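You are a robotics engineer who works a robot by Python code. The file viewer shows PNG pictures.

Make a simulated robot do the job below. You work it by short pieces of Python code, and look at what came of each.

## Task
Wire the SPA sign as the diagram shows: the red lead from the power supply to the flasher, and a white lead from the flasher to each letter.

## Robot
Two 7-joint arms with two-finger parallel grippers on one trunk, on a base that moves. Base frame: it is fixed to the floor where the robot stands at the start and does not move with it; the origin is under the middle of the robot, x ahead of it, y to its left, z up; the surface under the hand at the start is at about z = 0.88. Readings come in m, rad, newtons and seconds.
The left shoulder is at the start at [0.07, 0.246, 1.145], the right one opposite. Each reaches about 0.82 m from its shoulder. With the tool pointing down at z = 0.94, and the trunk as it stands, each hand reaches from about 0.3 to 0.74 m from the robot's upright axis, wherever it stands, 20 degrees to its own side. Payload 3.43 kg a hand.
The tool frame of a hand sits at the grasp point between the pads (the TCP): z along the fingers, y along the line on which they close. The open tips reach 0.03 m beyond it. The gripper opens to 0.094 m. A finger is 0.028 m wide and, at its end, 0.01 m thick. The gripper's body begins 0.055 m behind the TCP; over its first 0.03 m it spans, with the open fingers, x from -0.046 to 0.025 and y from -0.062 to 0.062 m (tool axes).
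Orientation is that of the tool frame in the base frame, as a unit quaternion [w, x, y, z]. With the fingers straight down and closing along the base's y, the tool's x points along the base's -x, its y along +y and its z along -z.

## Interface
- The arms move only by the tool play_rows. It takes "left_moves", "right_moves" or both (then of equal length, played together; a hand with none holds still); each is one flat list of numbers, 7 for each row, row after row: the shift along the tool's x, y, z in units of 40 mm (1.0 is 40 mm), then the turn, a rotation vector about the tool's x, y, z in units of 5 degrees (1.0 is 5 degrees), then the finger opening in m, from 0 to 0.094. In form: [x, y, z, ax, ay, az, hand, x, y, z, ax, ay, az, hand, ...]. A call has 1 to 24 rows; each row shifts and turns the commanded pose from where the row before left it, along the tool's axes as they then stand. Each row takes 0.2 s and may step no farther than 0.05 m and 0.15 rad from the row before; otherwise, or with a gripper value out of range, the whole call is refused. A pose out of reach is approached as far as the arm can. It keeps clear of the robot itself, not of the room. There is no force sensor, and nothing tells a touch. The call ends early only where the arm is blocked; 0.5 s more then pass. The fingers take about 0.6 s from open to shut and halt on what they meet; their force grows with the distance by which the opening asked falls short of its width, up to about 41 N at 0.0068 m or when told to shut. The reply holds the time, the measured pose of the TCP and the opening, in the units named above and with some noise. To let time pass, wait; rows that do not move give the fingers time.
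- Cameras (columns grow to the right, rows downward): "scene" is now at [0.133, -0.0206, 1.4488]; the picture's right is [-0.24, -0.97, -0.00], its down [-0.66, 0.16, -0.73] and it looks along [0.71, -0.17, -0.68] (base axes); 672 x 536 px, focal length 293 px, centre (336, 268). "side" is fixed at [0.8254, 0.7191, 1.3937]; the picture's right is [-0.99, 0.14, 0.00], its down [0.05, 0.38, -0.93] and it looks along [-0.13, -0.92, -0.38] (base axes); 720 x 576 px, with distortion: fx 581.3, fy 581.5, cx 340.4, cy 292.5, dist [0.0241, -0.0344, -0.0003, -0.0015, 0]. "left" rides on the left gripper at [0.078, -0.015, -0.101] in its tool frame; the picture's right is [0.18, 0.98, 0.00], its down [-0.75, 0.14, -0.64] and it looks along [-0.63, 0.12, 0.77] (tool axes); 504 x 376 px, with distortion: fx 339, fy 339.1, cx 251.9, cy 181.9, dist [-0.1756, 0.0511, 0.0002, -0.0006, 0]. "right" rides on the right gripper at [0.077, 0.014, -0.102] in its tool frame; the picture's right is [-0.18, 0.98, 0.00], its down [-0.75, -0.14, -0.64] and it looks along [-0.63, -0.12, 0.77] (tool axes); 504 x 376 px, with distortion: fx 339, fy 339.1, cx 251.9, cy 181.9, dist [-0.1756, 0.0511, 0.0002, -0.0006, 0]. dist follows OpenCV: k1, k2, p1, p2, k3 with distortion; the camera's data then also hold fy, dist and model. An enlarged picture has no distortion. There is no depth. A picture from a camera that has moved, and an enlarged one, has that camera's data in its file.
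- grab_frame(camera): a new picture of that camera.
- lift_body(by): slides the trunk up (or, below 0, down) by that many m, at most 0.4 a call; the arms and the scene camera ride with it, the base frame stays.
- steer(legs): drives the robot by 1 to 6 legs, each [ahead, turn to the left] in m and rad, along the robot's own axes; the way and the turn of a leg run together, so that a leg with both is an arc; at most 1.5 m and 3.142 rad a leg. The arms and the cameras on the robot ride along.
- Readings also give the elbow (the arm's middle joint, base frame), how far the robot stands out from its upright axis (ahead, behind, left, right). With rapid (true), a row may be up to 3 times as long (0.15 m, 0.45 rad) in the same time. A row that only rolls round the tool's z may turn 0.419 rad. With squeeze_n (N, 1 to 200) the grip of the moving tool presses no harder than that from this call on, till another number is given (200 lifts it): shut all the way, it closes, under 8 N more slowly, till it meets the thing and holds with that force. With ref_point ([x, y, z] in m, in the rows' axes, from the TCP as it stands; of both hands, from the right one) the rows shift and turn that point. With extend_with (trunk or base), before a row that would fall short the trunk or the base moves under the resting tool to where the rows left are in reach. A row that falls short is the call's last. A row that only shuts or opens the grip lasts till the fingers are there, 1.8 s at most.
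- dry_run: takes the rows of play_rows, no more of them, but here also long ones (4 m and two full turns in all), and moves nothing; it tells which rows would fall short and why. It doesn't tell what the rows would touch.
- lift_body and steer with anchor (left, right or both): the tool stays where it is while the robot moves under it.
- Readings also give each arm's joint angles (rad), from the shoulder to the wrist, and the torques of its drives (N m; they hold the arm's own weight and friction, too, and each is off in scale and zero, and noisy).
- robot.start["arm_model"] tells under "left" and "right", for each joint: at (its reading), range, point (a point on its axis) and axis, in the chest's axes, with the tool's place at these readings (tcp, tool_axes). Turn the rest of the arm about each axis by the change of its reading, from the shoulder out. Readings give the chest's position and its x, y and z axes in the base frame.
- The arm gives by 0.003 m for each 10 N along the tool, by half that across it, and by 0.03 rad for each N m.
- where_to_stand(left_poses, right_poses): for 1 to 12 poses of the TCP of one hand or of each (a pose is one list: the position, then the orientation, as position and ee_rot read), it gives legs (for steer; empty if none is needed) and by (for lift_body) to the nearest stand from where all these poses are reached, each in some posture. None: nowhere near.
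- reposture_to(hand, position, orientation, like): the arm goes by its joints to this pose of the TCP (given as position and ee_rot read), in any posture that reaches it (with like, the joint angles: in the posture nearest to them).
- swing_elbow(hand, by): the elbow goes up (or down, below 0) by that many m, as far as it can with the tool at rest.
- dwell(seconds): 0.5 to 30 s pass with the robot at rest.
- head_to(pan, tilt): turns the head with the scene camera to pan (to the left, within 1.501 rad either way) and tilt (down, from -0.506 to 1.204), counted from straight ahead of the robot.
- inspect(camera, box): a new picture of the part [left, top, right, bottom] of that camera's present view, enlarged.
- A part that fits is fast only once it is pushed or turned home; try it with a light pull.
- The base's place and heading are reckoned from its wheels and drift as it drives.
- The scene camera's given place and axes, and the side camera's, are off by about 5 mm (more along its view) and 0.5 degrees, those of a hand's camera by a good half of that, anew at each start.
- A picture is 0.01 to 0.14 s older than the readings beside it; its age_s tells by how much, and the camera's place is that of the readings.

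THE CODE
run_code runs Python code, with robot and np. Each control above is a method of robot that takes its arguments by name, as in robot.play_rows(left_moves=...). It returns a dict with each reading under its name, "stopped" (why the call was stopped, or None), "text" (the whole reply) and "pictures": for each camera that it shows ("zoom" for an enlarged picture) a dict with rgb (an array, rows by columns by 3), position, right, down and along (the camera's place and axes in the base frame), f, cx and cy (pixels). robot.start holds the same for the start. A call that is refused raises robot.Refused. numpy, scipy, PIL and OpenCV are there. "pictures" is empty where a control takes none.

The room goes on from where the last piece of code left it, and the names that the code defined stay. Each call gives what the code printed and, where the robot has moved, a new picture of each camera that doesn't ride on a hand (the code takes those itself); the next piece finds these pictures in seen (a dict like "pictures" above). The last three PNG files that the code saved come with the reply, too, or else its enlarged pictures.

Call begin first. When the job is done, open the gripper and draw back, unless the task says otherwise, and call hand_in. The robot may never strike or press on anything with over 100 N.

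Request:
begin()

```text
The code runs in /workdir/runs/start0.
time: 0.0
left_position: [0.3582, -0.0252, 1.2891]
left_ee_rot: [0.0, -0.001, 1.0, -0.001]
left_gripper_width: 0.0941
left_joint angles: [2.55, 0.192, 1.422, 1.391, 1.709, 2.241, -2.709]
left_joint torques: [9.76, 2.99, 4.49, -6.81, 0.01, -0.04, 0.03]
left_elbow: [0.233, 0.2749, 1.3856]
right_position: [0.4346, -0.39, 1.3243]
right_ee_rot: [0.001, 0.0, 1.0, 0.001]
right_gripper_width: 0.094
right_joint angles: [2.96, -0.082, -0.546, 1.276, 0.927, -2.175, 0.26]
right_joint torques: [11.25, -1.92, -1.49, -8.49, -0.03, 0.06, 0.03]
right_elbow: [0.1467, -0.2402, 1.4256]
trunk travel left (down, up): [-0.725, 0.115]
robot x, y, heading: [-0.0037, -0.0016, 0.002]
stands out: [0.484, 0.272, 0.34, 0.451]
chest position: [-0.0012, -0.0003, 1.1458]
chest axes: [[1.0, 0.0, -0.0001], [0.0, 1.0, 0.0001], [0.0001, -0.0001, 1.0]]
head pan, tilt: [-0.243, 0.752]
at 0 s; pictures: scene, side
```

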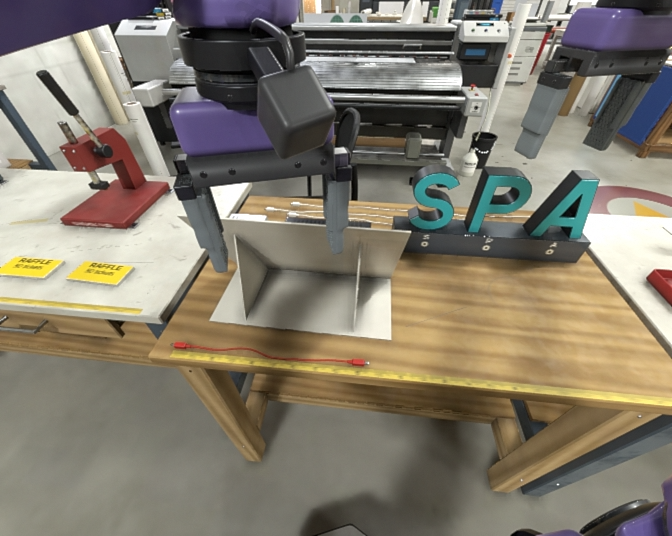

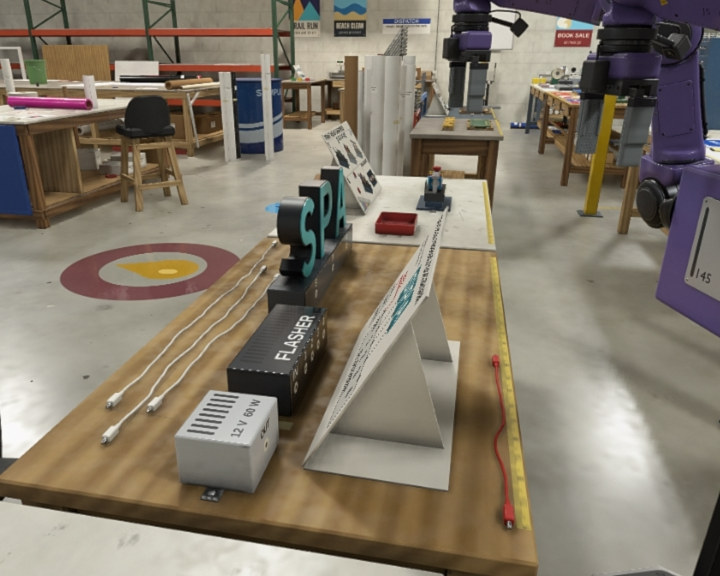

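```python
from PIL import Image
import json
def save(p,name):
    Image.fromarray(p['rgb']).save(name)
def zoom(cam,box,name):
    r=robot.inspect(camera=cam,box=box)
    p=r['pictures']['zoom']; save(p,name); return p
z1=zoom('side',[150,180,480,520],'a.png')
z2=zoom('scene',[200,150,620,380],'b.png')
z3=zoom('side',[280,200,470,480],'c.png')
print(robot.start.keys()); print(robot.start['arm_model']); print({k:v for k,v in z1.items() if k!='rgb'}, z1['rgb'].shape)
```

```text
dict_keys(['stopped', 'text', 'time', 'left_position', 'left_ee_rot', 'left_gripper_width', 'left_joint angles', 'left_joint torques', 'left_elbow', 'right_position', 'right_ee_rot', 'right_gripper_width', 'right_joint angles', 'right_joint torques', 'right_elbow', 'trunk travel left (down, up)', 'robot x, y, heading', 'stands out', 'chest position', 'chest axes', 'head pan, tilt', 'pictures', 'arm_model'])
{'left': {'at': [2.54958, 0.19164, 1.42192, 1.3919, 1.70833, 2.24135, -2.70788], 'range': [[-1.15192, 2.96706], [-0.40143, 2.56563], [-2.56563, 2.56563], [0.03491, 2.51327], [-2.86234, 2.86234], [-2.86234, 2.86234], [-3.00197, 3.00197]], 'point': [[0.0699, 0.1772, 0.0001], [0.0699, 0.2464, 0.0001], [0.1174, 0.2629, 0.0708], [0.2352, 0.2728, 0.2381], [0.2845, 0.1848, 0.2848], [0.3577, -0.0247, 0.3342], [0.3578, -0.0248, 0.2792]], 'axis': [[0.0, -1.0, 0.0001], [-0.8299, 0.0001, 0.558], [-0.5478, -0.1905, -0.8147], [0.8049, 0.1455, -0.5752], [-0.322, 0.9214, -0.2175], [0.362, 0.7872, 0.4993], [-0.0009, 0.0016, 1.0]], 'slides': [False, False, False, False, False, False, False], 'tcp': [0.3579, -0.025, 0.1442], 'tool_axes': [[-1.0, -0.0018, -0.0009], [-0.0018, 1.0, -0.0015], [0.0009, -0.0016, -1.0]]}, 'right': {'at': [2.96008, -0.08133, -0.54629, 1.27636, 0.92642, -2.17451, 0.26058], 'range': [[-1.15192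, 2.96706], [-0.40143, 2.56563], [-2.56563, 2.56563], [0.03491, 2.51327], [-2.86234, 2.86234], [-2.86234, 2.86234], [-3.00197, 3.00197]], 'point': [[0.0699, -0.177, 0.0001], [0.0699, -0.2462, 0.0001], [0.0855, -0.2391, 0.0853], [0.1471, -0.238, 0.2806], [0.2373, -0.2817, 0.3283], [0.4338, -0.3891, 0.3685], [0.4338, -0.3891, 0.3135]], 'axis': [[0.0, -1.0, 0.0001], [0.9836, 0.0, -0.1804], [0.1798, 0.0813, 0.9803], [0.4985, 0.8516, -0.162], [0.8637, -0.472, 0.1767], [0.224, -0.8369, -0.4994], [0.0011, -0.0006, -1.0]], 'slides': [False, False, False, False, False, False, False], 'tcp': [0.434, -0.3892, 0.1785], 'tool_axes': [[-1.0, -0.0005, -0.0011], [-0.0005, 1.0, -0.0006], [0.0011, -0.0006, -1.0]]}}
{'position': array([0.8254, 0.7191, 1.3937]), 'right': array([-0.99 ,  0.141,  0.   ]), 'down': array([ 0.0534,  0.3751, -0.9254]), 'along': array([-0.1305, -0.9162, -0.3789]), 'f': 991.5, 'cx': 402.6, 'cy': 191.6, 'age_s': 0.036} (579, 720, 3)
at 0 s; pictures: a.png, b.png, c.png
```

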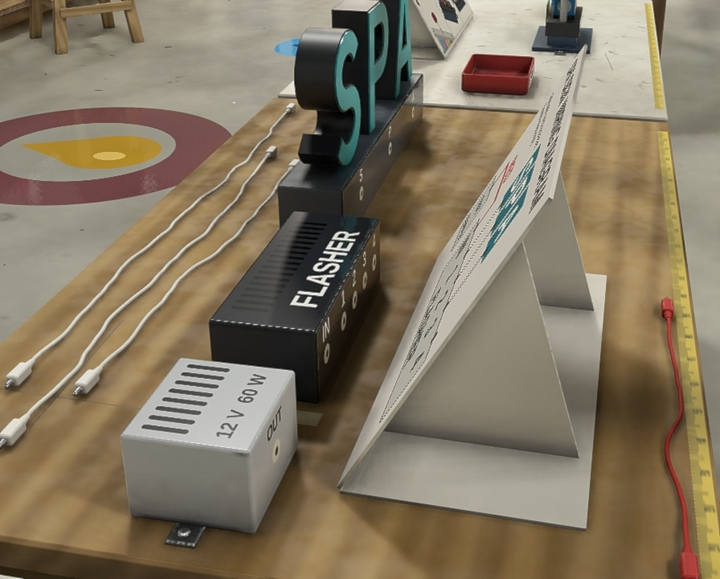

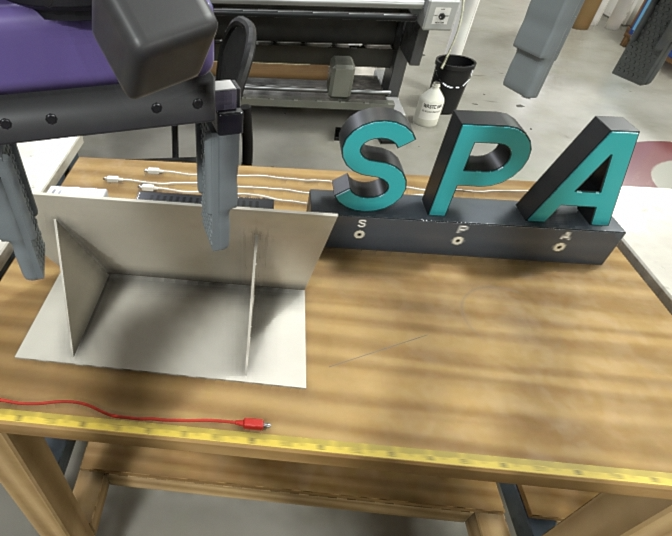

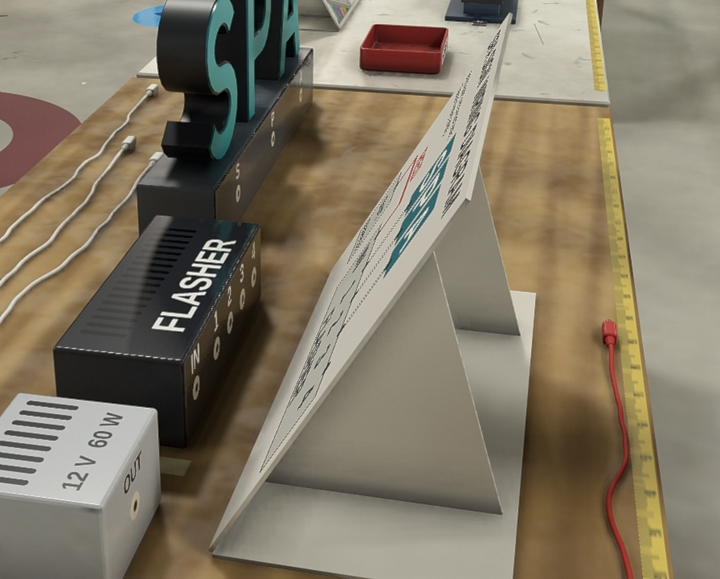

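```python
import cv2
from scipy.spatial.transform import Rotation as Rot
np.set_printoptions(precision=4,suppress=True,linewidth=160)
def ray(p,u,v):
    fy=p.get('fy',p['f'])
    if p.get('dist') is not None and np.any(p['dist']):
        K=np.array([[p['f'],0,p['cx']],[0,fy,p['cy']],[0,0,1.]])
        x,y=cv2.undistortPointsIter(np.array([[[u,v]]],float),K,np.array(p['dist'],float),None,None,(3,100,1e-9))[0,0]
    else:
        x,y=(u-p['cx'])/p['f'],(v-p['cy'])/fy
    d=x*np.array(p['right'])+y*np.array(p['down'])+np.array(p['along'])
    return np.array(p['position'],float),d/np.linalg.norm(d)
def onz(p,u,v,z=0.88):
    o,d=ray(p,u,v); return o+d*(z-o[2])/d[2]
def onplane(p,u,v,n,pt):
    o,d=ray(p,u,v); n=np.array(n,float); return o+d*np.dot(np.array(pt)-o,n)/np.dot(d,n)
def tri(*obs):
    A=np.zeros((3,3));b=np.zeros(3);rs=[]
    for p,u,v in obs:
        o,d=ray(p,u,v);M=np.eye(3)-np.outer(d,d);A+=M;b+=M@o;rs.append((o,M))
    x=np.linalg.solve(A,b)
    return x,np.array([np.linalg.norm(M@(x-o)) for o,M in rs])
def proj(p,X):
    X=np.array(X,float)-p['position']
    c=np.array([X@p['right'],X@p['down'],X@p['along']])
    fy=p.get('fy',p['f'])
    if p.get('dist') is not None:
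        K=np.array([[p['f'],0,p['cx']],[0,fy,p['cy']],[0,0,1.]])
        return cv2.projectPoints(c[None],np.zeros(3),np.zeros(3),K,np.array(p['dist'],float))[0][0,0]
    return np.array([p['cx']+p['f']*c[0]/c[2],p['cy']+fy*c[1]/c[2]])
S0=robot.start['pictures']['scene'];D0=robot.start['pictures']['side']
print({k:v for k,v in D0.items() if k!='rgb'})
print('easel base near-left',tri((z1,586,527),(z2,17,356)))
print('easel base near-right',tri((z1,606,275),(z2,306,387)))
print('easel top left',tri((z1,553,195),(S0,224,219)))
print('easel top right',tri((z1,585,47),(z2,338,214)))
print('S sock',tri((z1,361,194),(z2,359,235)))
print('P sock',tri((z1,390,147),(z2,458,241)))
print('red plug R',tri((z1,668,307),(z2,256,425)))
print('red plug L',tri((D0,508,515),(S0,182,346)))
for n,uv in dict(easel_far_left=(339,490),psu_fl=(255,533),psu_bl=(131,516),fl_fl=(316,402),w1=(18,375),w2=(12,432),w3=(88,381),w1b=(291,107),w2b=(272,152),w3b=(295,164)).items():
    print(n,onz(z1,*uv))
for uv in [(535,576),(0,487),(493,251),(275,240)]: print(onz(D0,*uv))
for uv in [(150,357),(672,405),(243,196),(590,250)]: print(onz(S0,*uv))
```

```text
{'position': array([0.8254, 0.7191, 1.3937]), 'right': array([-0.99 ,  0.141,  0.   ]), 'down': array([ 0.0534,  0.3751, -0.9254]), 'along': array([-0.1305, -0.9162, -0.3789]), 'f': 581.3, 'cx': 340.4, 'cy': 292.5, 'fy': 581.5, 'dist': array([ 0.0241, -0.0344, -0.0003, -0.0015,  0.    ]), 'model': 'radial', 'age_s': 0.036}
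easel base near-left (array([0.6099, 0.1643, 0.89  ]), array([0.0007, 0.0007]))
easel base near-right (array([ 0.4603, -0.2285,  0.8873]), array([0.0008, 0.0008]))
easel top left (array([0.6317, 0.0781, 1.1297]), array([0.0111, 0.0111]))
easel top right (array([ 0.5003, -0.2443,  1.1475]), array([0.0027, 0.0027]))
S sock (array([ 0.7152, -0.4269,  0.9201]), array([0.0006, 0.0006]))
P sock (array([ 0.6569, -0.5893,  0.9215]), array([0.0002, 0.0002]))
red plug R (array([ 0.4216, -0.1438,  0.8895]), array([0.0015, 0.0015]))
red plug L (array([0.5528, 0.2188, 0.8913]), array([0.0025, 0.0025]))
easel_far_left [0.7856 0.0843 0.88  ]
psu_fl [0.8514 0.124  0.88  ]
psu_bl [0.9446 0.092  0.88  ]
fl_fl [ 0.7962 -0.039   0.88  ]
w1 [ 1.0714 -0.1228  0.88  ]
w2 [ 1.0574 -0.0309  0.88  ]
w3 [ 1.0046 -0.103   0.88  ]
w1b [ 0.7849 -0.932   0.88  ]
w2b [ 0.822  -0.7077  0.88  ]
w3b [ 0.7897 -0.6511  0.88  ]
[0.5555 0.2935 0.88  ]
[1.1718 0.0659 0.88  ]
[ 0.1785 -0.7681  0.88  ]
[ 0.7836 -0.9604  0.88  ]
[0.5468 0.288  0.88  ]
[ 0.2008 -0.6929  0.88  ]
[1.2011 0.0841 0.88  ]
[ 0.6143 -0.9344  0.88  ]
at 0 s; pictures: none, as the robot has not moved
```

```python
ST={'r':robot.start}
def upd(r):
    if 'left_position' in r: ST['r']=r
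    return r
def q2R(q): return Rot.from_quat([q[1],q[2],q[3],q[0]]).as_matrix()
def R2q(R):
    x,y,z,w=Rot.from_matrix(R).as_quat(); return [float(w),float(x),float(y),float(z)]
def pose(h):
    r=ST['r']; return np.array(r[h+'_position'],float),q2R(r[h+'_ee_rot'])
def grab(cam,name=None):
    r=upd(robot.grab_frame(camera=cam)); p=r['pictures'][cam]
    if name: save(p,name)
    return p
pl=grab('left','a.png');pr=grab('right','b.png')
print(ST['r']['text'])
print({k:v for k,v in pl.items() if k!='rgb'})
```

```text
time: 0.0
left_position: [0.3582, -0.0252, 1.2891]
left_ee_rot: [0.0, -0.001, 1.0, -0.001]
left_gripper_width: 0.0941
left_joint angles: [2.55, 0.192, 1.422, 1.391, 1.709, 2.241, -2.709]
left_joint torques: [9.76, 2.99, 4.49, -6.81, 0.01, -0.04, 0.03]
left_elbow: [0.233, 0.2749, 1.3856]
right_position: [0.4346, -0.39, 1.3243]
right_ee_rot: [0.001, 0.0, 1.0, 0.001]
right_gripper_width: 0.094
right_joint angles: [2.96, -0.082, -0.546, 1.276, 0.927, -2.175, 0.26]
right_joint torques: [11.25, -1.92, -1.49, -8.49, -0.03, 0.06, 0.03]
right_elbow: [0.1467, -0.2402, 1.4256]
trunk travel left (down, up): [-0.725, 0.115]
robot x, y, heading: [-0.0037, -0.0016, 0.002]
stands out: [0.484, 0.272, 0.34, 0.451]
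chest position: [-0.0012, -0.0003, 1.1458]
chest axes: [[1.0, 0.0, -0.0001], [0.0, 1.0, 0.0001], [0.0001, -0.0001, 1.0]]
head pan, tilt: [-0.243, 0.752]
{'position': array([ 0.2813, -0.0407,  1.3903]), 'right': array([-0.1861,  0.9826, -0.0016]), 'down': array([0.7536, 0.1437, 0.6414]), 'along': array([ 0.6304,  0.1182, -0.7672]), 'f': 339.0, 'cx': 251.9, 'cy': 181.9, 'fy': 339.1, 'dist': array([-0.1756,  0.0511,  0.0002, -0.0006,  0.    ]), 'model': 'radial', 'age_s': 0.016}
at 0 s; pictures: a.png, b.png
```

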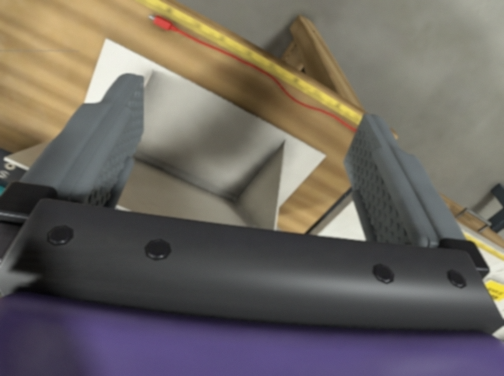

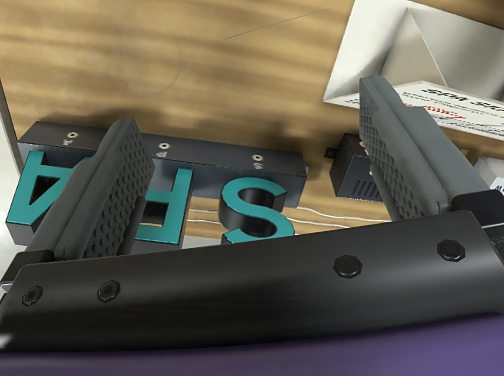

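```python
r=upd(robot.head_to(pan=-0.3,tilt=1.2))
print(r['pictures'].keys())
p=grab('scene'); Sdown=p
print({k:v for k,v in p.items() if k!='rgb'})
```

```text
dict_keys([])
{'position': array([ 0.1048, -0.0172,  1.4164]), 'right': array([-0.2971, -0.9549, -0.0001]), 'down': array([-0.89  ,  0.2769, -0.3621]), 'along': array([ 0.3458, -0.1075, -0.9321]), 'f': 292.9, 'cx': 336.0, 'cy': 268.0, 'age_s': 0.039}
at 1 s; pictures: scene, side
```

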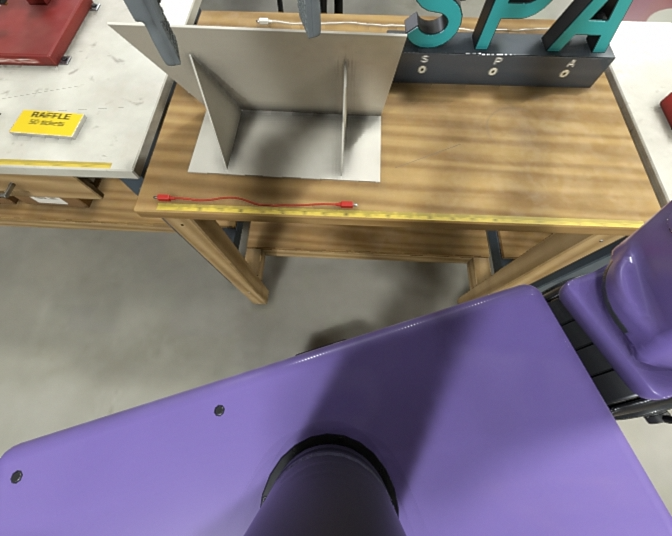

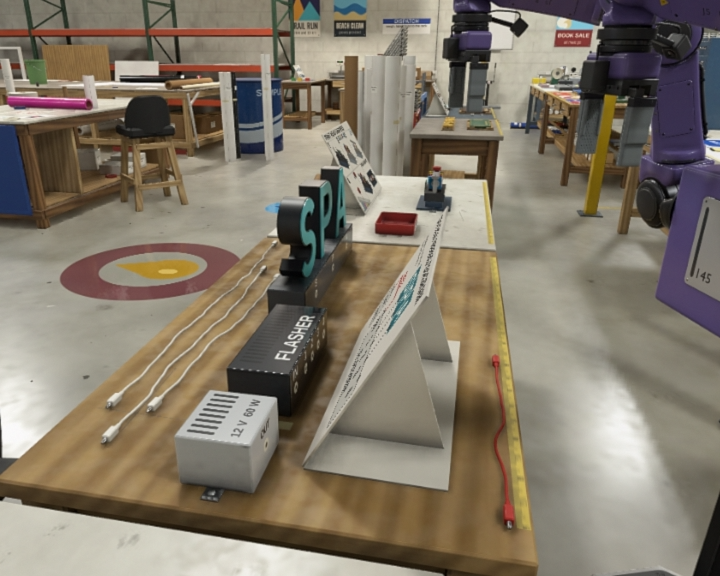

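```python
a=onz(Sdown,135,211,0.887);b=onz(Sdown,655,229,0.887)
print(a,b,np.degrees(np.arctan2(*(a-b)[:2])))
a=onz(D0,535,576,0.887);b=onz(D0,493,251,0.887)
print(a,b,np.degrees(np.arctan2(*(a-b)[:2])))
H=np.radians(-19.3)
U=np.array([np.cos(H),np.sin(H),0]);V=np.array([-np.sin(H),np.cos(H),0]);Z=np.array([0,0,1.])
B=np.stack([U,V,Z],1)
def tb(x): return B.T@np.array(x)
def fb(*x): return B@np.array(x if len(x)==3 else x[0],float)
print('leg foot L',tb(onz(Sdown,265,304,0)),tb(onz(S0,258,462,0)))
print('leg foot R',tb(onz(Sdown,458,303,0)),tb(onz(S0,492,492,0)))
x,e=tri((Sdown,248,251),(S0,250,396));print('shelf',tb(x),e)
for z in (0.1,0.2,0.3): print(z,tb(onz(Sdown,350,256,z)),tb(onz(Sdown,340,340,z)),onz(S0,350,525,z),onz(S0,310,534,z))
print(tb(onz(Sdown,135,211,0.887)),tb(onz(Sdown,655,229,0.887)))
z=zoom('scene',[150,190,550,400],'a.png')
```

```text
[0.549  0.2863 0.887 ] [ 0.1891 -0.7265  0.887 ] 19.56356814289694
[0.5592 0.2993 0.887 ] [ 0.1873 -0.7478  0.887 ] 19.551774443692857
leg foot L [0.451  0.3825 0.    ] [0.4428 0.3861 0.    ]
leg foot R [ 0.4898 -0.5731  0.    ] [ 0.4306 -0.5712  0.    ]
shelf [0.514  0.339  0.4954] [0.0021 0.0021]
0.1 [ 0.6811 -0.0298  0.1   ] [0.2766 0.007  0.1   ] [ 0.2492 -0.0994  0.1   ] [0.2597 0.0398 0.1   ]
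0.2 [ 0.6373 -0.0261  0.2   ] [0.2635 0.0078 0.2   ] [ 0.2406 -0.0935  0.2   ] [0.2503 0.0353 0.2   ]
0.3 [ 0.5936 -0.0225  0.3   ] [0.2504 0.0087 0.3   ] [ 0.232  -0.0877  0.3   ] [0.2409 0.0308 0.3   ]
[0.4235 0.4516 0.887 ] [ 0.4186 -0.6232  0.887 ]
at 1 s; pictures: a.png
```

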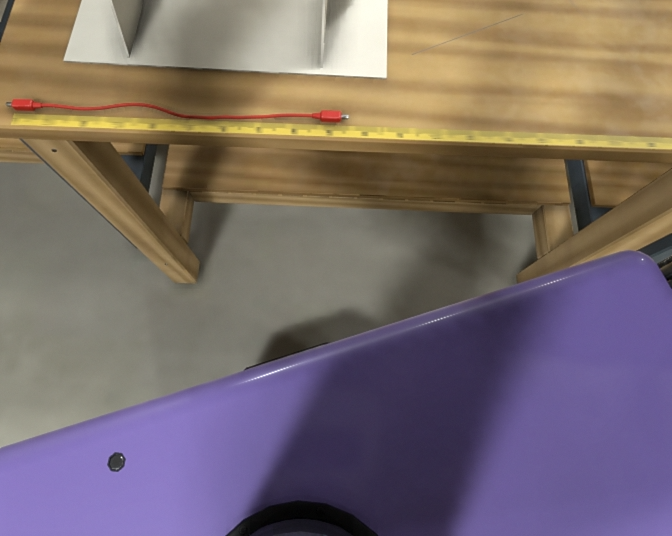

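```python
H=np.radians(-19.55)
U=np.array([np.cos(H),np.sin(H),0]);V=np.array([-np.sin(H),np.cos(H),0]);B=np.stack([U,V,Z],1)
r=upd(robot.steer(legs=[[0,H-0.002],[0.12,0]]))
print(r['text'])
r=upd(robot.head_to(pan=0,tilt=0.85))
```

```text
time: 4.5
left_position: [0.4408, -0.1825, 1.2887]
left_ee_rot: [-0.001, 0.168, 0.986, -0.001]
left_gripper_width: 0.0941
left_joint angles: [2.55, 0.192, 1.422, 1.393, 1.709, 2.241, -2.707]
left_joint torques: [9.97, 3.63, 4.43, -6.49, -0.02, -0.02, 0.03]
left_elbow: [0.4257, 0.1391, 1.3826]
right_position: [0.3898, -0.5527, 1.3213]
right_ee_rot: [0.001, 0.169, 0.986, 0.0]
right_gripper_width: 0.094
right_joint angles: [2.96, -0.08, -0.546, 1.278, 0.925, -2.173, 0.26]
right_joint torques: [11.3, -2.48, -1.29, -8.12, -0.05, 0.09, 0.01]
right_elbow: [0.1721, -0.3137, 1.4263]
trunk travel left (down, up): [-0.725, 0.115]
robot x, y, heading: [0.1131, -0.0435, -0.342]
stands out: [0.484, 0.272, 0.34, 0.452]
chest position: [0.1119, -0.0398, 1.1455]
chest axes: [[0.9423, -0.3346, -0.0001], [0.3346, 0.9423, 0.0002], [0.0001, -0.0002, 1.0]]
head pan, tilt: [-0.302, 1.201]
at 6 s; pictures: scene, side
```

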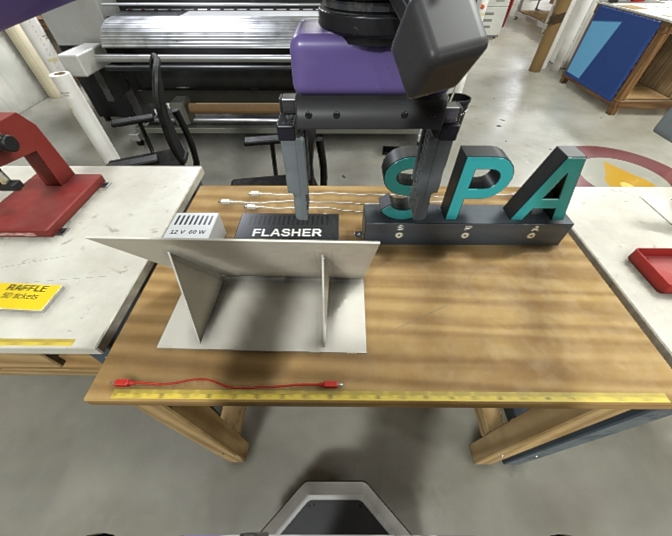

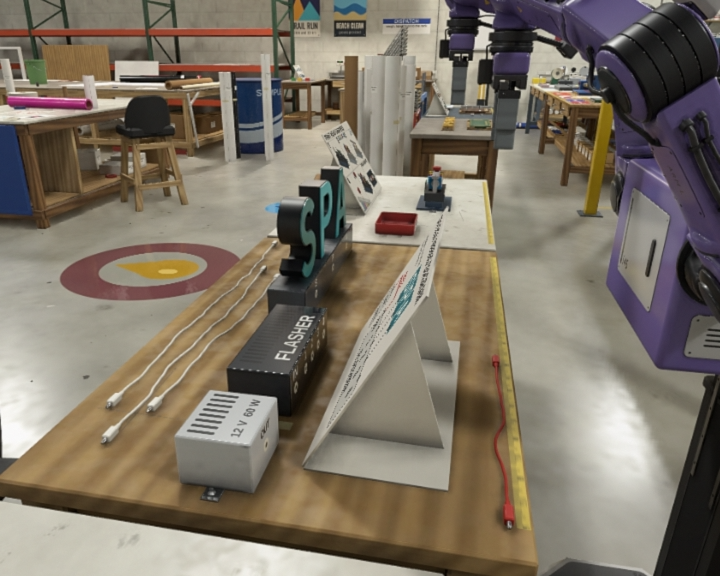

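```python
AM=robot.start['arm_model']
def chest():
    r=ST['r']; return np.array(r['chest position']),np.array(r['chest axes']).T
def fk(h,q,ch=None,full=False):
    m=AM[h];R=np.eye(3);t=np.zeros(3);pts=[];axs=[]
    for i in range(7):
        a=np.array(m['axis'][i]);a=a/np.linalg.norm(a);p=np.array(m['point'][i])
        pts.append(R@p+t);axs.append(R@a)
        Ri=Rot.from_rotvec(a*(q[i]-m['at'][i])).as_matrix()
        t=t+R@(p-Ri@p);R=R@Ri
    cp,cR=ch or chest()
    P=cp+cR@(R@np.array(m['tcp'])+t);RR=cR@R@np.array(m['tool_axes']).T
    if full: return P,RR,np.array([cp+cR@x for x in pts]),np.array([cR@x for x in axs])
    return P,RR
for h in('left','right'):
    P,RR=fk(h,ST['r'][h+'_joint angles']);print(P,pose(h)[0],Rot.from_matrix(RR.T@pose(h)[1]).as_rotvec())
def ik(h,P,R,q0,ch=None,it=150):
    q=np.array(q0,float);rg=np.array(AM[h]['range'])
    for k in range(it):
        p,r,pts,axs=fk(h,q,ch,True)
        e=np.r_[P-p,0.3*Rot.from_matrix(R@r.T).as_rotvec()]
        if np.linalg.norm(e)<2e-4:break
        J=np.r_[np.cross(axs,p-pts).T,0.3*axs.T]
        dq=J.T@np.linalg.solve(J@J.T+1e-4*np.eye(6),e)
        dq*=min(1,0.25/np.abs(dq).max())
        q=np.clip(q+dq,rg[:,0]+0.03,rg[:,1]-0.03)
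    return q,np.linalg.norm(e)
# orientation in the bench frame: yaw about up (deg), tilt = fingers lean forward (towards tool -x side), roll = sideways lean
def ori(yaw=0,tilt=0,roll=0):
    R0=np.array([[-1,0,0],[0,1,0],[0,0,-1.]])
    return B@Rot.from_euler('z',yaw,degrees=True).as_matrix()@Rot.from_euler('x',roll,degrees=True).as_matrix()@Rot.from_euler('y',-tilt,degrees=True).as_matrix()@R0
GR={'left':0.094,'right':0.094}
def mkrows(p0,R0,p1,R1,g,step=0.03,astep=0.12,n=None):
    rv=Rot.from_matrix(R0.T@R1).as_rotvec()
    if n is None: n=max(1,int(np.ceil(np.linalg.norm(p1-p0)/step-1e-9)),int(np.ceil(np.linalg.norm(rv)/astep-1e-9)))
    rows=[]
    for i in range(n):
        Ri=R0@Rot.from_rotvec(rv*i/n).as_matrix()
        rows.append(list(Ri.T@(p1-p0)/n/0.04)+list(np.degrees(rv/n)/5)+[g])
    return rows
def flat(rows): return [float(x) for r in rows for x in r]
def show(h):
    p,R=pose(h);r=ST['r']
    print(h,'uvz',tb(p),'z-axis',B.T@R[:,2],'y-axis',B.T@R[:,1],'w',r[h+'_gripper_width'],'\n   q',r[h+'_joint angles'],'elbow',tb(r[h+'_elbow']),'stop',r['stopped'])
def pathrows(h,wps,g=None,step=0.03,astep=0.12):
    p,R=pose(h);rows=[]
    g=GR[h] if g is None else g
    for P,RR in wps:
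        P=p if P is None else fb(P);RR=R if RR is None else RR
        rows+=mkrows(p,R,P,RR,g,step,astep);p,R=P,RR
    return rows
def dry(h,wps,**k):
    rows=pathrows(h,wps,step=0.15,astep=0.4)
    r=robot.dry_run(**{h+'_moves':flat(rows)});print(r['text'])
def go(h,wps,g=None,step=0.03,astep=0.12,quiet=False,**kw):
    rows=pathrows(h,wps,g,step,astep)
    if g is not None: GR[h]=g
    for i in range(0,len(rows),24):
        r=upd(robot.play_rows(**{h+'_moves':flat(rows[i:i+24])},**kw))
        if r['stopped']: print('STOPPED',r['stopped']);break
    if not quiet: show(h)
    return r
show('left');show('right')
dry('left',[([0.6,0.14,1.29],ori(-90)),([0.72,0.14,1.27],ori(-179))])
dry('left',[([0.6,0.14,1.29],ori(90)),([0.72,0.14,1.27],ori(179))])
```

```text
[ 0.4413 -0.1832  1.2895] [ 0.4409 -0.1825  1.2886] [-0.0005  0.0006 -0.0006]
[ 0.3903 -0.5522  1.3231] [ 0.3899 -0.5527  1.3212] [ 0.0004 -0.0017 -0.0008]
left uvz [ 0.4766 -0.0244  1.2886] z-axis [-0.0016 -0.0023 -1.    ] y-axis [-0.0037  1.     -0.0023] w 0.0941 
   q [2.548, 0.192, 1.422, 1.391, 1.709, 2.241, -2.707] elbow [0.3532 0.2711 1.3812] stop None
right uvz [ 0.5524 -0.3904  1.3212] z-axis [ 0.  0. -1.] y-axis [-0.0017  1.      0.    ] w 0.094 
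   q [2.96, -0.08, -0.546, 1.278, 0.925, -2.175, 0.26] elbow [ 0.2672 -0.238   1.4263] stop None
left hand would fall short: row 1, 2, 3, 4, 5, 6, 7, 8 (row 1: joint 7 at its end (1 is at the shoulder); short by 0.018 m and 0.157 rad; another posture of the arm reaches the last pose; with extend_with the robot looks for a place from which the rows are in reach)
every row is in reach
at 6 s; pictures: scene, side
```

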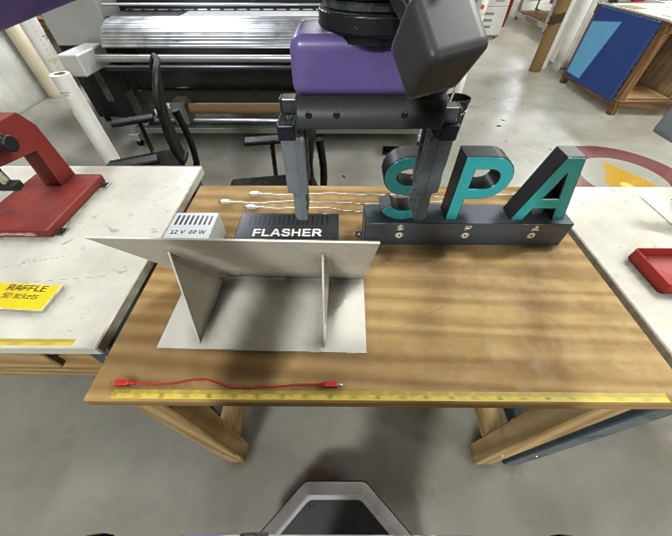

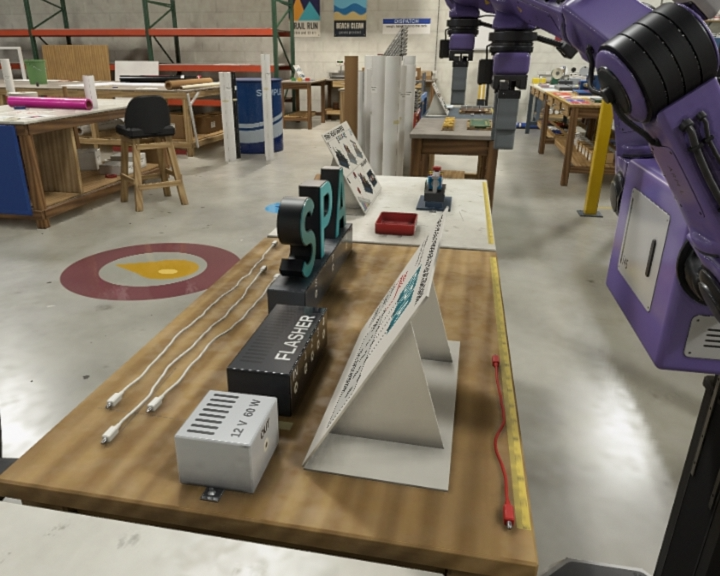

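```python
go('left',[([0.6,0.14,1.29],ori(90)),([0.72,0.14,1.28],ori(179))])
pl=grab('left','a.png'); L1=pl
```

```text
left uvz [0.7144 0.1365 1.2811] z-axis [ 0.0124 -0.0024 -0.9999] y-axis [-0.0837 -0.9965  0.0014] w 0.0941 
   q [2.175, -0.134, 0.691, 0.12, 1.299, 2.85, -1.127] elbow [0.4363 0.1915 1.2874] stop None
at 12 s; pictures: scene, side, a.png
```

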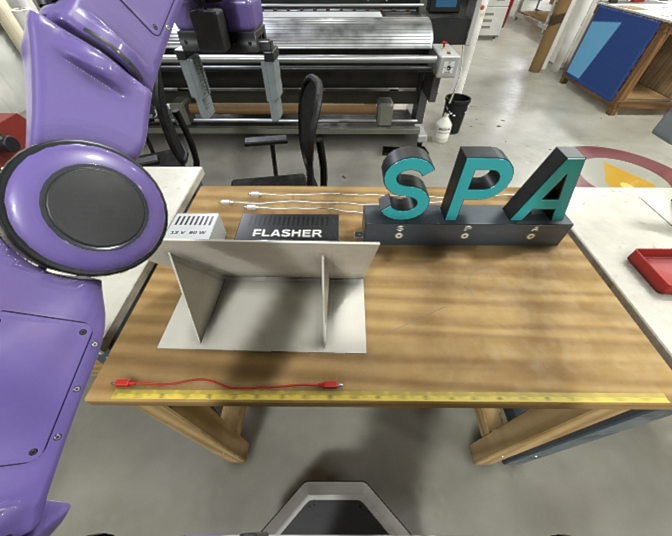

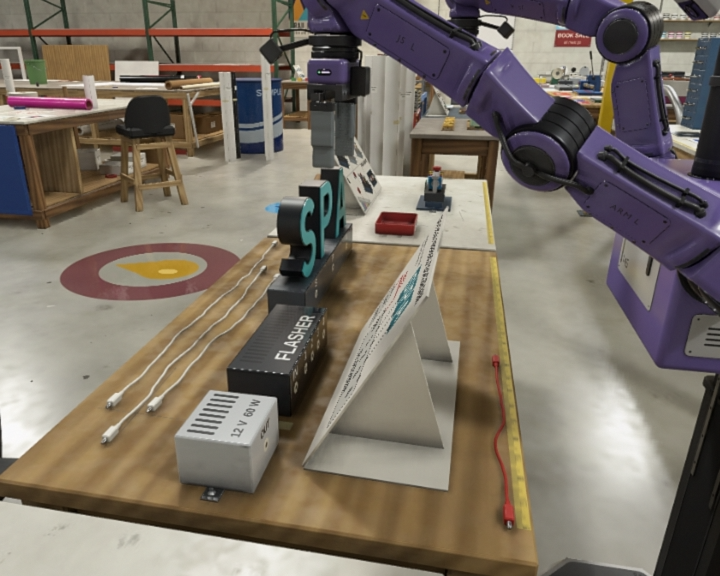

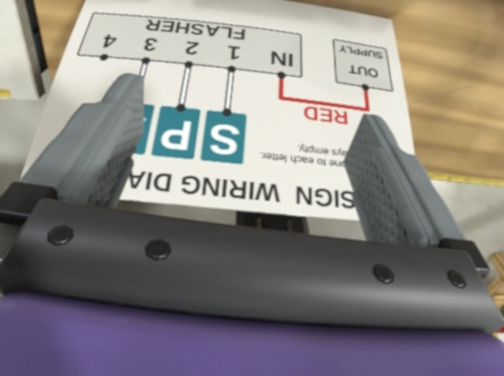

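```python
def rot180(p,name,s=1):
    im=Image.fromarray(p['rgb']).rotate(180)
    if s!=1: im=im.resize((int(im.width*s),int(im.height*s)),Image.LANCZOS)
    im.save(name)
go('left',[([0.68,0.12,1.27],ori(175,12))])
p=grab('left'); L2=p
z=robot.inspect(camera='left',box=[40,0,440,230])['pictures']['zoom']; rot180(z,'a.png',2)
go('left',[([0.68,0.12,1.27],ori(155,12))])
z=robot.inspect(camera='left',box=[40,0,440,230])['pictures']['zoom']; rot180(z,'b.png',2)
```

```text
left uvz [0.6969 0.1287 1.2725] z-axis [-0.0957  0.0078 -0.9954] y-axis [-0.0845 -0.9964  0.0003] w 0.0941 
   q [2.267, -0.155, 0.25, 0.288, 1.745, 2.88, -1.152] elbow [0.4246 0.196  1.3052] stop None
left uvz [0.6912 0.1267 1.272 ] z-axis [-0.1161  0.0222 -0.993 ] y-axis [-0.1704 -0.9854 -0.0021] w 0.0941 
   q [2.299, -0.175, 0.148, 0.342, 1.85, 2.869, -1.241] elbow [0.4184 0.1913 1.3094] stop None
at 14 s; pictures: scene, side, a.png, b.png
```

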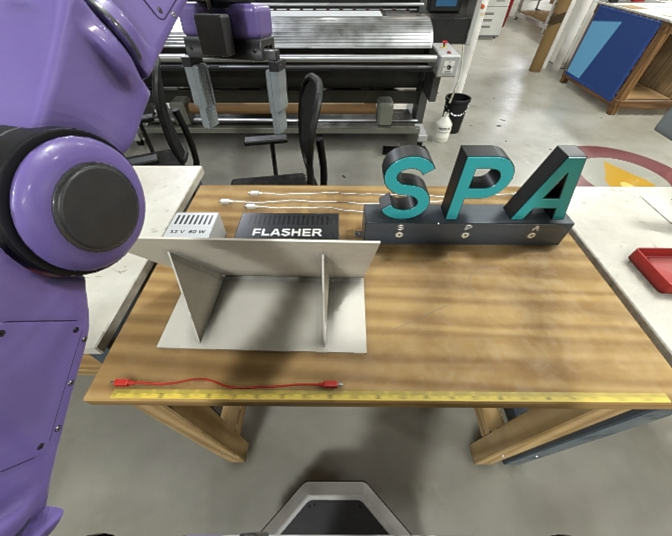

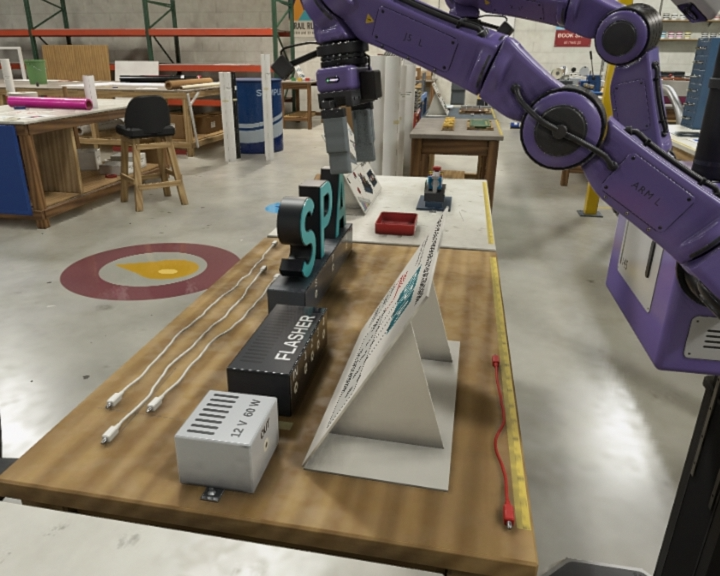

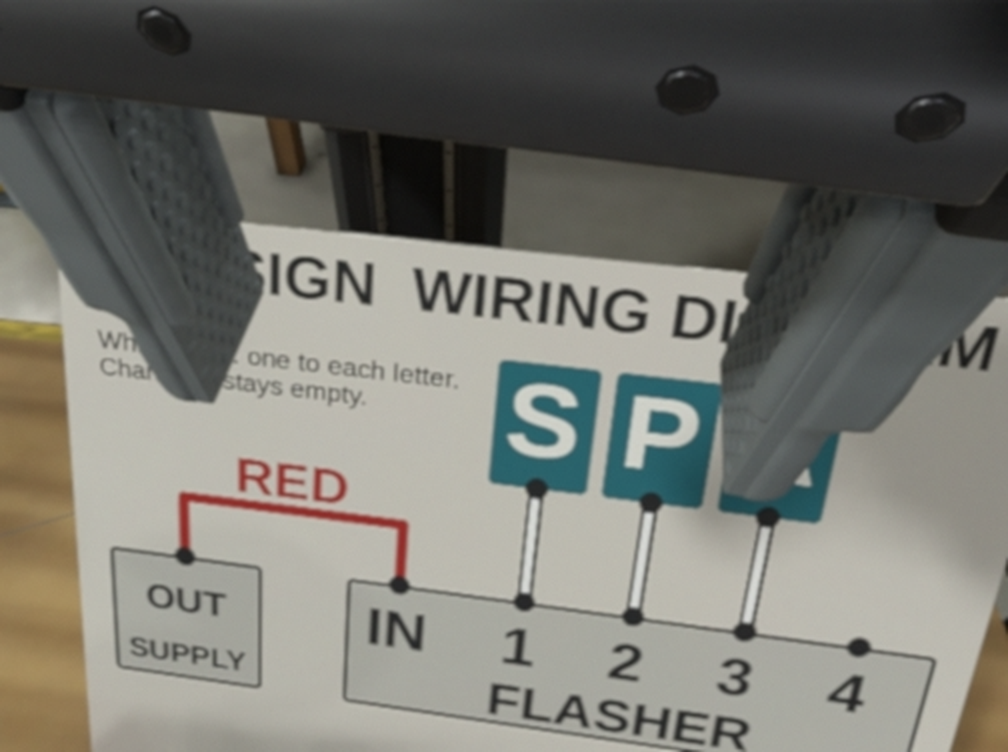

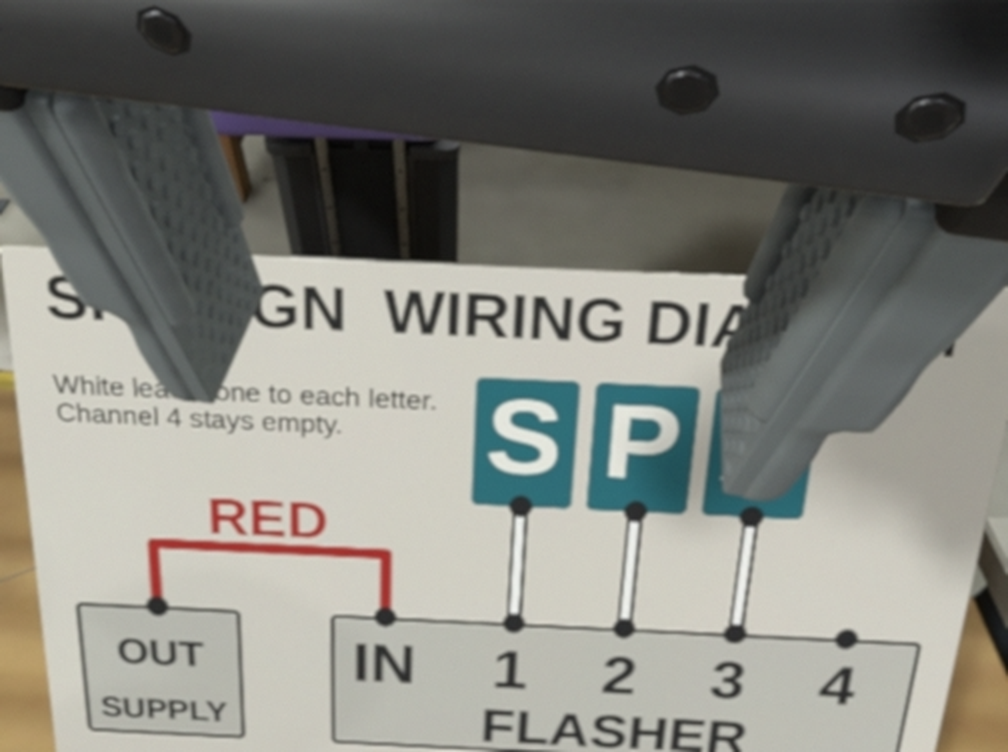

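```python
def go(h,wps,g=None,step=0.03,astep=0.12,quiet=False,**kw):
    rows=pathrows(h,wps,g,step,astep)
    if g is not None: GR[h]=g
    ok=True
    for i in range(0,len(rows),24):
        r=upd(robot.play_rows(**{h+'_moves':flat(rows[i:i+24])},**kw))
        extra=[l for l in r['text'].split('\n') if l.split(':')[0] not in KEYS]
        if extra: print('NOTE',extra)
        if r['stopped'] or any('short' in l for l in extra): print('STOPPED',r['stopped']);ok=False;break
    if not quiet: show(h)
    return ok
KEYS=set(l.split(':')[0] for l in robot.start['text'].split('\n'))
print(KEYS)
r=upd(robot.lift_body(by=0.11))
go('left',[([0.55,0.2,1.40],ori(130,0))])
r=upd(robot.head_to(pan=0.7,tilt=0.75)); SL=grab('scene','a.png')
r=upd(robot.head_to(pan=0.0,tilt=0.85)); SM=grab('scene')
print(r['text'])
```

```text
{'head pan, tilt', 'right_elbow', 'stands out', 'left_position', 'right_joint angles', 'right_joint torques', 'right_position', 'right_gripper_width', 'left_elbow', 'robot x, y, heading', 'time', 'trunk travel left (down, up)', 'left_joint angles', 'left_gripper_width', 'chest axes', 'right_ee_rot', 'chest position', 'left_ee_rot', 'left_joint torques'}
NOTE ["left joints allow a turn about the tool's z of: [1.92, -4.014]"]
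left uvz [0.5485 0.2023 1.4009] z-axis [ 0.0044  0.0009 -1.    ] y-axis [-0.767  -0.6416 -0.0039] w 0.0941 
   q [2.965, 0.449, 0.621, 1.524, 1.936, 2.126, -1.073] elbow [0.2602 0.3587 1.5158] stop None
time: 21.2
left_position: [0.5846, 0.0066, 1.4002]
left_ee_rot: [0.001, 0.821, -0.571, -0.001]
left_gripper_width: 0.0941
left_joint angles: [2.962, 0.447, 0.62, 1.518, 1.936, 2.131, -1.077]
left_joint torques: [8.78, -1.78, 3.97, -7.63, -0.07, -0.06, 0.05]
left_elbow: [0.3649, 0.2461, 1.5167]
right_position: [0.3909, -0.5515, 1.4341]
right_ee_rot: [0.0, 0.169, 0.986, 0.0]
right_gripper_width: 0.094
right_joint angles: [2.96, -0.079, -0.543, 1.276, 0.923, -2.173, 0.262]
right_joint torques: [10.87, -2.26, -1.62, -8.34, 0.0, 0.08, 0.05]
right_elbow: [0.1691, -0.3159, 1.5341]
trunk travel left (down, up): [-0.835, 0.005]
robot x, y, heading: [0.1132, -0.0435, -0.34]
stands out: [0.518, 0.272, 0.434, 0.451]
chest position: [0.1109, -0.039, 1.2548]
chest axes: [[0.9424, -0.3346, -0.0001], [0.3346, 0.9424, 0.0], [0.0001, 0.0, 1.0]]
head pan, tilt: [-0.002, 0.848]
at 21 s; pictures: scene, side, a.png
```

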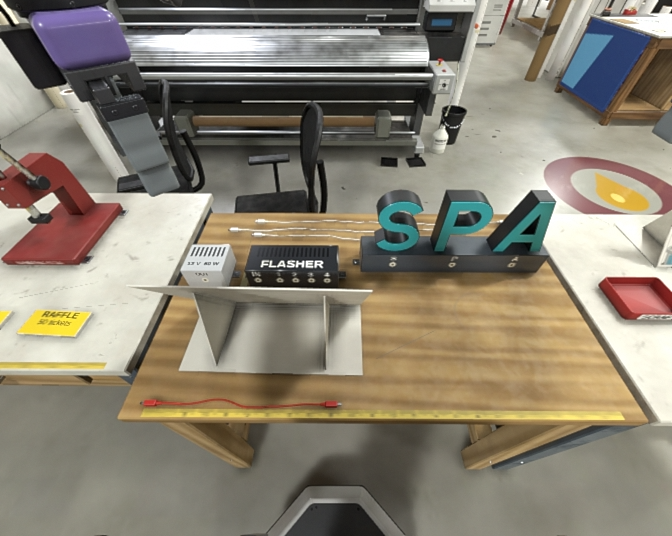

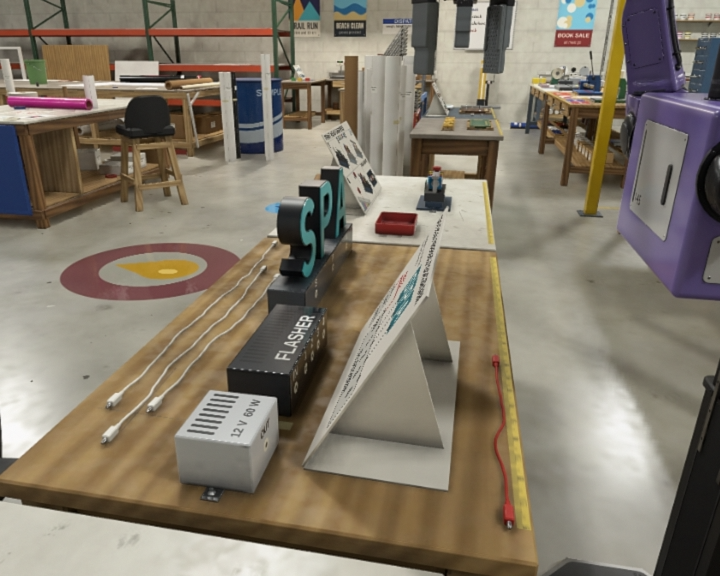

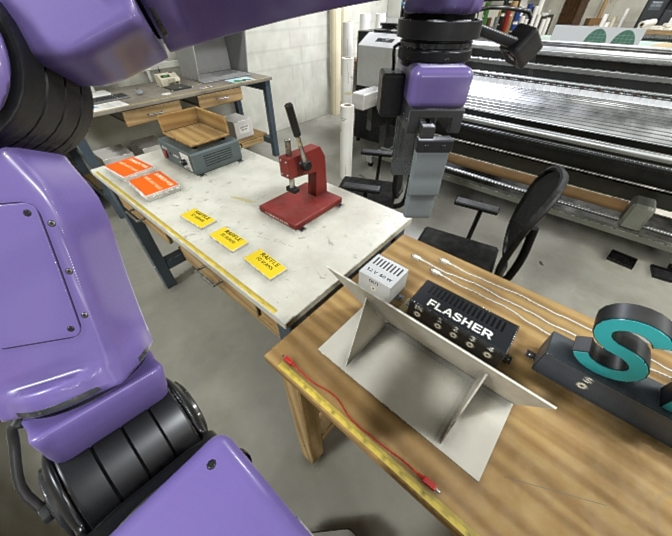

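```python
zA=zoom('scene',[170,200,370,310],'a.png')
zB=zoom('side',[160,280,340,510],'b.png')
zC=zoom('side',[90,370,190,450],'c.png')
for n,uv in dict(ticket_nr=(75,336),ticket_fr=(92,312),press_nr=(85,264),press_fr=(122,204),wb_nr=(130,375),wb_fr=(213,194)).items(): print(n,tb(onz(SM,*uv,0.887)))
print('white near corner',tb(tri((SM,130,375),(S0,163,322),(SL,285,327))[0]))
print('white far corner',tb(tri((SM,213,194),(S0,250,183),(SL,411,218))[0]))
for n,a,b,c in [('base NL',(180,369),(17,356),(586,527)),('base NR',(362,375),(306,387),(606,275))]:
    x,e=tri((SM,*a),(z2,*b),(z1,*c));print(n,tb(x),e)
x,e=tri((SM,373,292),(z1,585,47),(z2,338,214));print('top R',tb(x),e)
x,e=tri((SM,131,286),(z1,553,195));print('top L',tb(x),e)
print('foot L',tb(onz(z1,339,490,0.887)))
```

```text
ticket_nr [0.6073 0.6537 0.887 ]
ticket_fr [0.6781 0.65   0.887 ]
press_nr [0.8508 0.7661 0.887 ]
press_fr [1.1532 0.7986 0.887 ]
wb_nr [0.5085 0.4702 0.887 ]
wb_fr [1.2168 0.4761 0.887 ]
white near corner [0.5156 0.4824 0.8702]
white far corner [1.2703 0.5061 0.8479]
base NL [0.5202 0.359  0.8902] [0.0008 0.0012 0.0004]
base NR [ 0.5093 -0.0605  0.8874] [0.0017 0.0004 0.0017]
top R [ 0.5522 -0.0634  1.1469] [0.002  0.002  0.0036]
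top L [0.5602 0.3542 1.1495] [0.001 0.001]
foot L [0.7097 0.3507 0.887 ]
at 21 s; pictures: a.png, b.png, c.png
```

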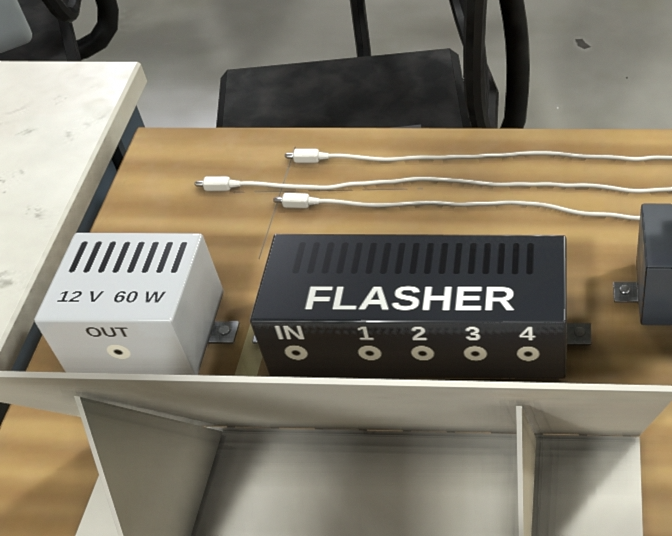

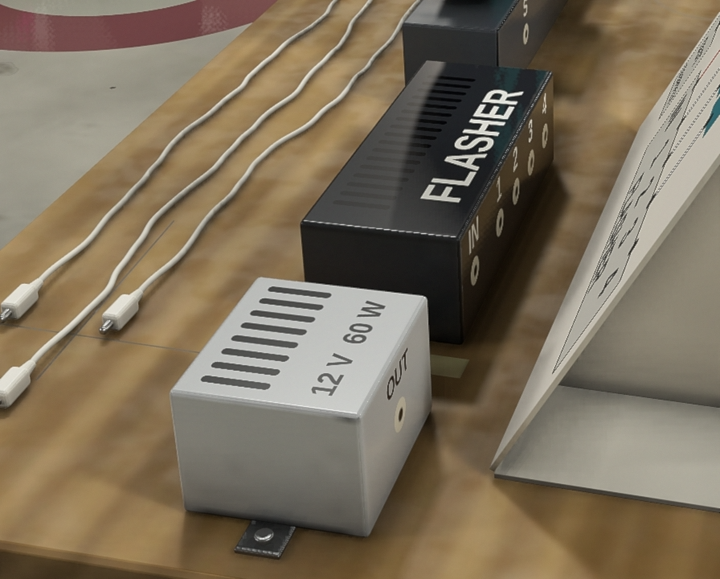

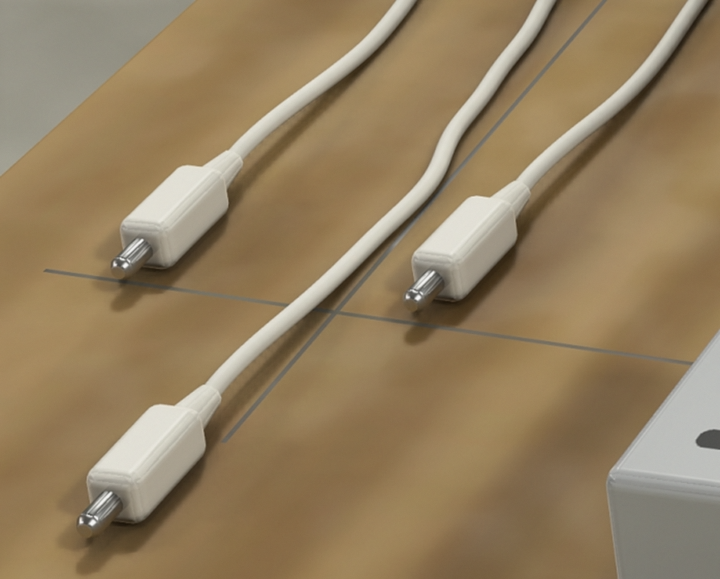

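```python
for n,a,b in [('OUT',(119,352),(400,414)),('IN',(296,353),(474,270)),('1',(369,353),(500,222)),('2',(422,353),(516,191)),('3',(475,353),(531,163)),('4',(528,353),(546,137)),
              ('fl top FL',(253,322),(459,236)),('fl top FR',(567,322),(553,72)),('fl top BL',(275,235),(301,223)),('psu top FL',(35,320),(360,417)),('psu top BL',(77,233),(171,391)),('psu top FR',(176,319),(427,297))]:
    x,e=tri((zA,*a),(zB,*b));print(n,tb(x),e)
for n,a,b in [('w1',(306,156),(176,216)),('w2',(217,184),(147,463)),('w3',(295,201),(465,248))]:
    x,e=tri((zA,*a),(zC,*b));print(n,tb(x),e)
for n,uv in dict(w1b=(291,107),w2b=(272,152),w3b=(295,164)).items(): print(n,tb(onz(z1,*uv,0.895)))
for yaw,roll in((90,-30),(-90,30)):
    print(yaw)
    dry('right',[([0.50,-0.1,1.35],ori(yaw/2,0,roll/2)),([0.51,0.145,1.23],ori(yaw,0,roll)),([0.565,0.145,1.135],None),([0.565,0.145,1.17],None),([0.5,-0.40,1.17],None),([0.5,-0.40,1.135],None),([0.45,-0.40,1.22],None)])
```

```text
OUT [0.7568 0.3586 0.9237] [0.0007 0.0007]
IN [0.7571 0.2139 0.9226] [0.0002 0.0002]
1 [0.7566 0.1541 0.9227] [0.0005 0.0005]
2 [0.7568 0.1107 0.9222] [0.0005 0.0005]
3 [0.757  0.0673 0.9214] [0.0008 0.0008]
4 [0.7567 0.0239 0.921 ] [0.0013 0.0013]
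fl top FL [0.7575 0.2403 0.9611] [0.0001 0.0001]
fl top FR [ 0.7581 -0.0079  0.9585] [0.0012 0.0012]
fl top BL [0.8551 0.2415 0.9604] [0.0013 0.0013]
psu top FL [0.7575 0.4125 0.962 ] [0.0013 0.0013]
psu top BL [0.8553 0.4107 0.9619] [0.0019 0.0019]
psu top FR [0.7592 0.3023 0.9599] [0.0021 0.0021]
w1 [1.039  0.2585 0.894 ] [0.0018 0.0018]
w2 [0.9958 0.3404 0.8941] [0.0017 0.0017]
w3 [0.9712 0.258  0.894 ] [0.0014 0.0014]
w1b [ 1.0366 -0.5698  0.895 ]
w2b [ 0.9976 -0.3525  0.895 ]
w3b [ 0.9496 -0.3113  0.895 ]
90
right hand would fall short: row 1, 2, 3, 4, 5, 6, 7, 8, 9, 10, 11, 12, 13, 14 (row 1: the arm would meet the robot's body; short by 0.051 m and 0.14 rad; another posture of the arm reaches the last pose; with extend_with the robot looks for a place from which the rows are in reach)
-90
right hand would fall short: row 1, 2, 3, 4, 5, 6, 7, 8, 9, 10, 11, 12, 13, 14 (row 1: the arm would meet the robot's body; short by 0.041 m and 0.105 rad; another posture of the arm reaches the last pose; with extend_with the robot looks for a place from which the rows are in reach)
at 21 s; pictures: scene, side
```

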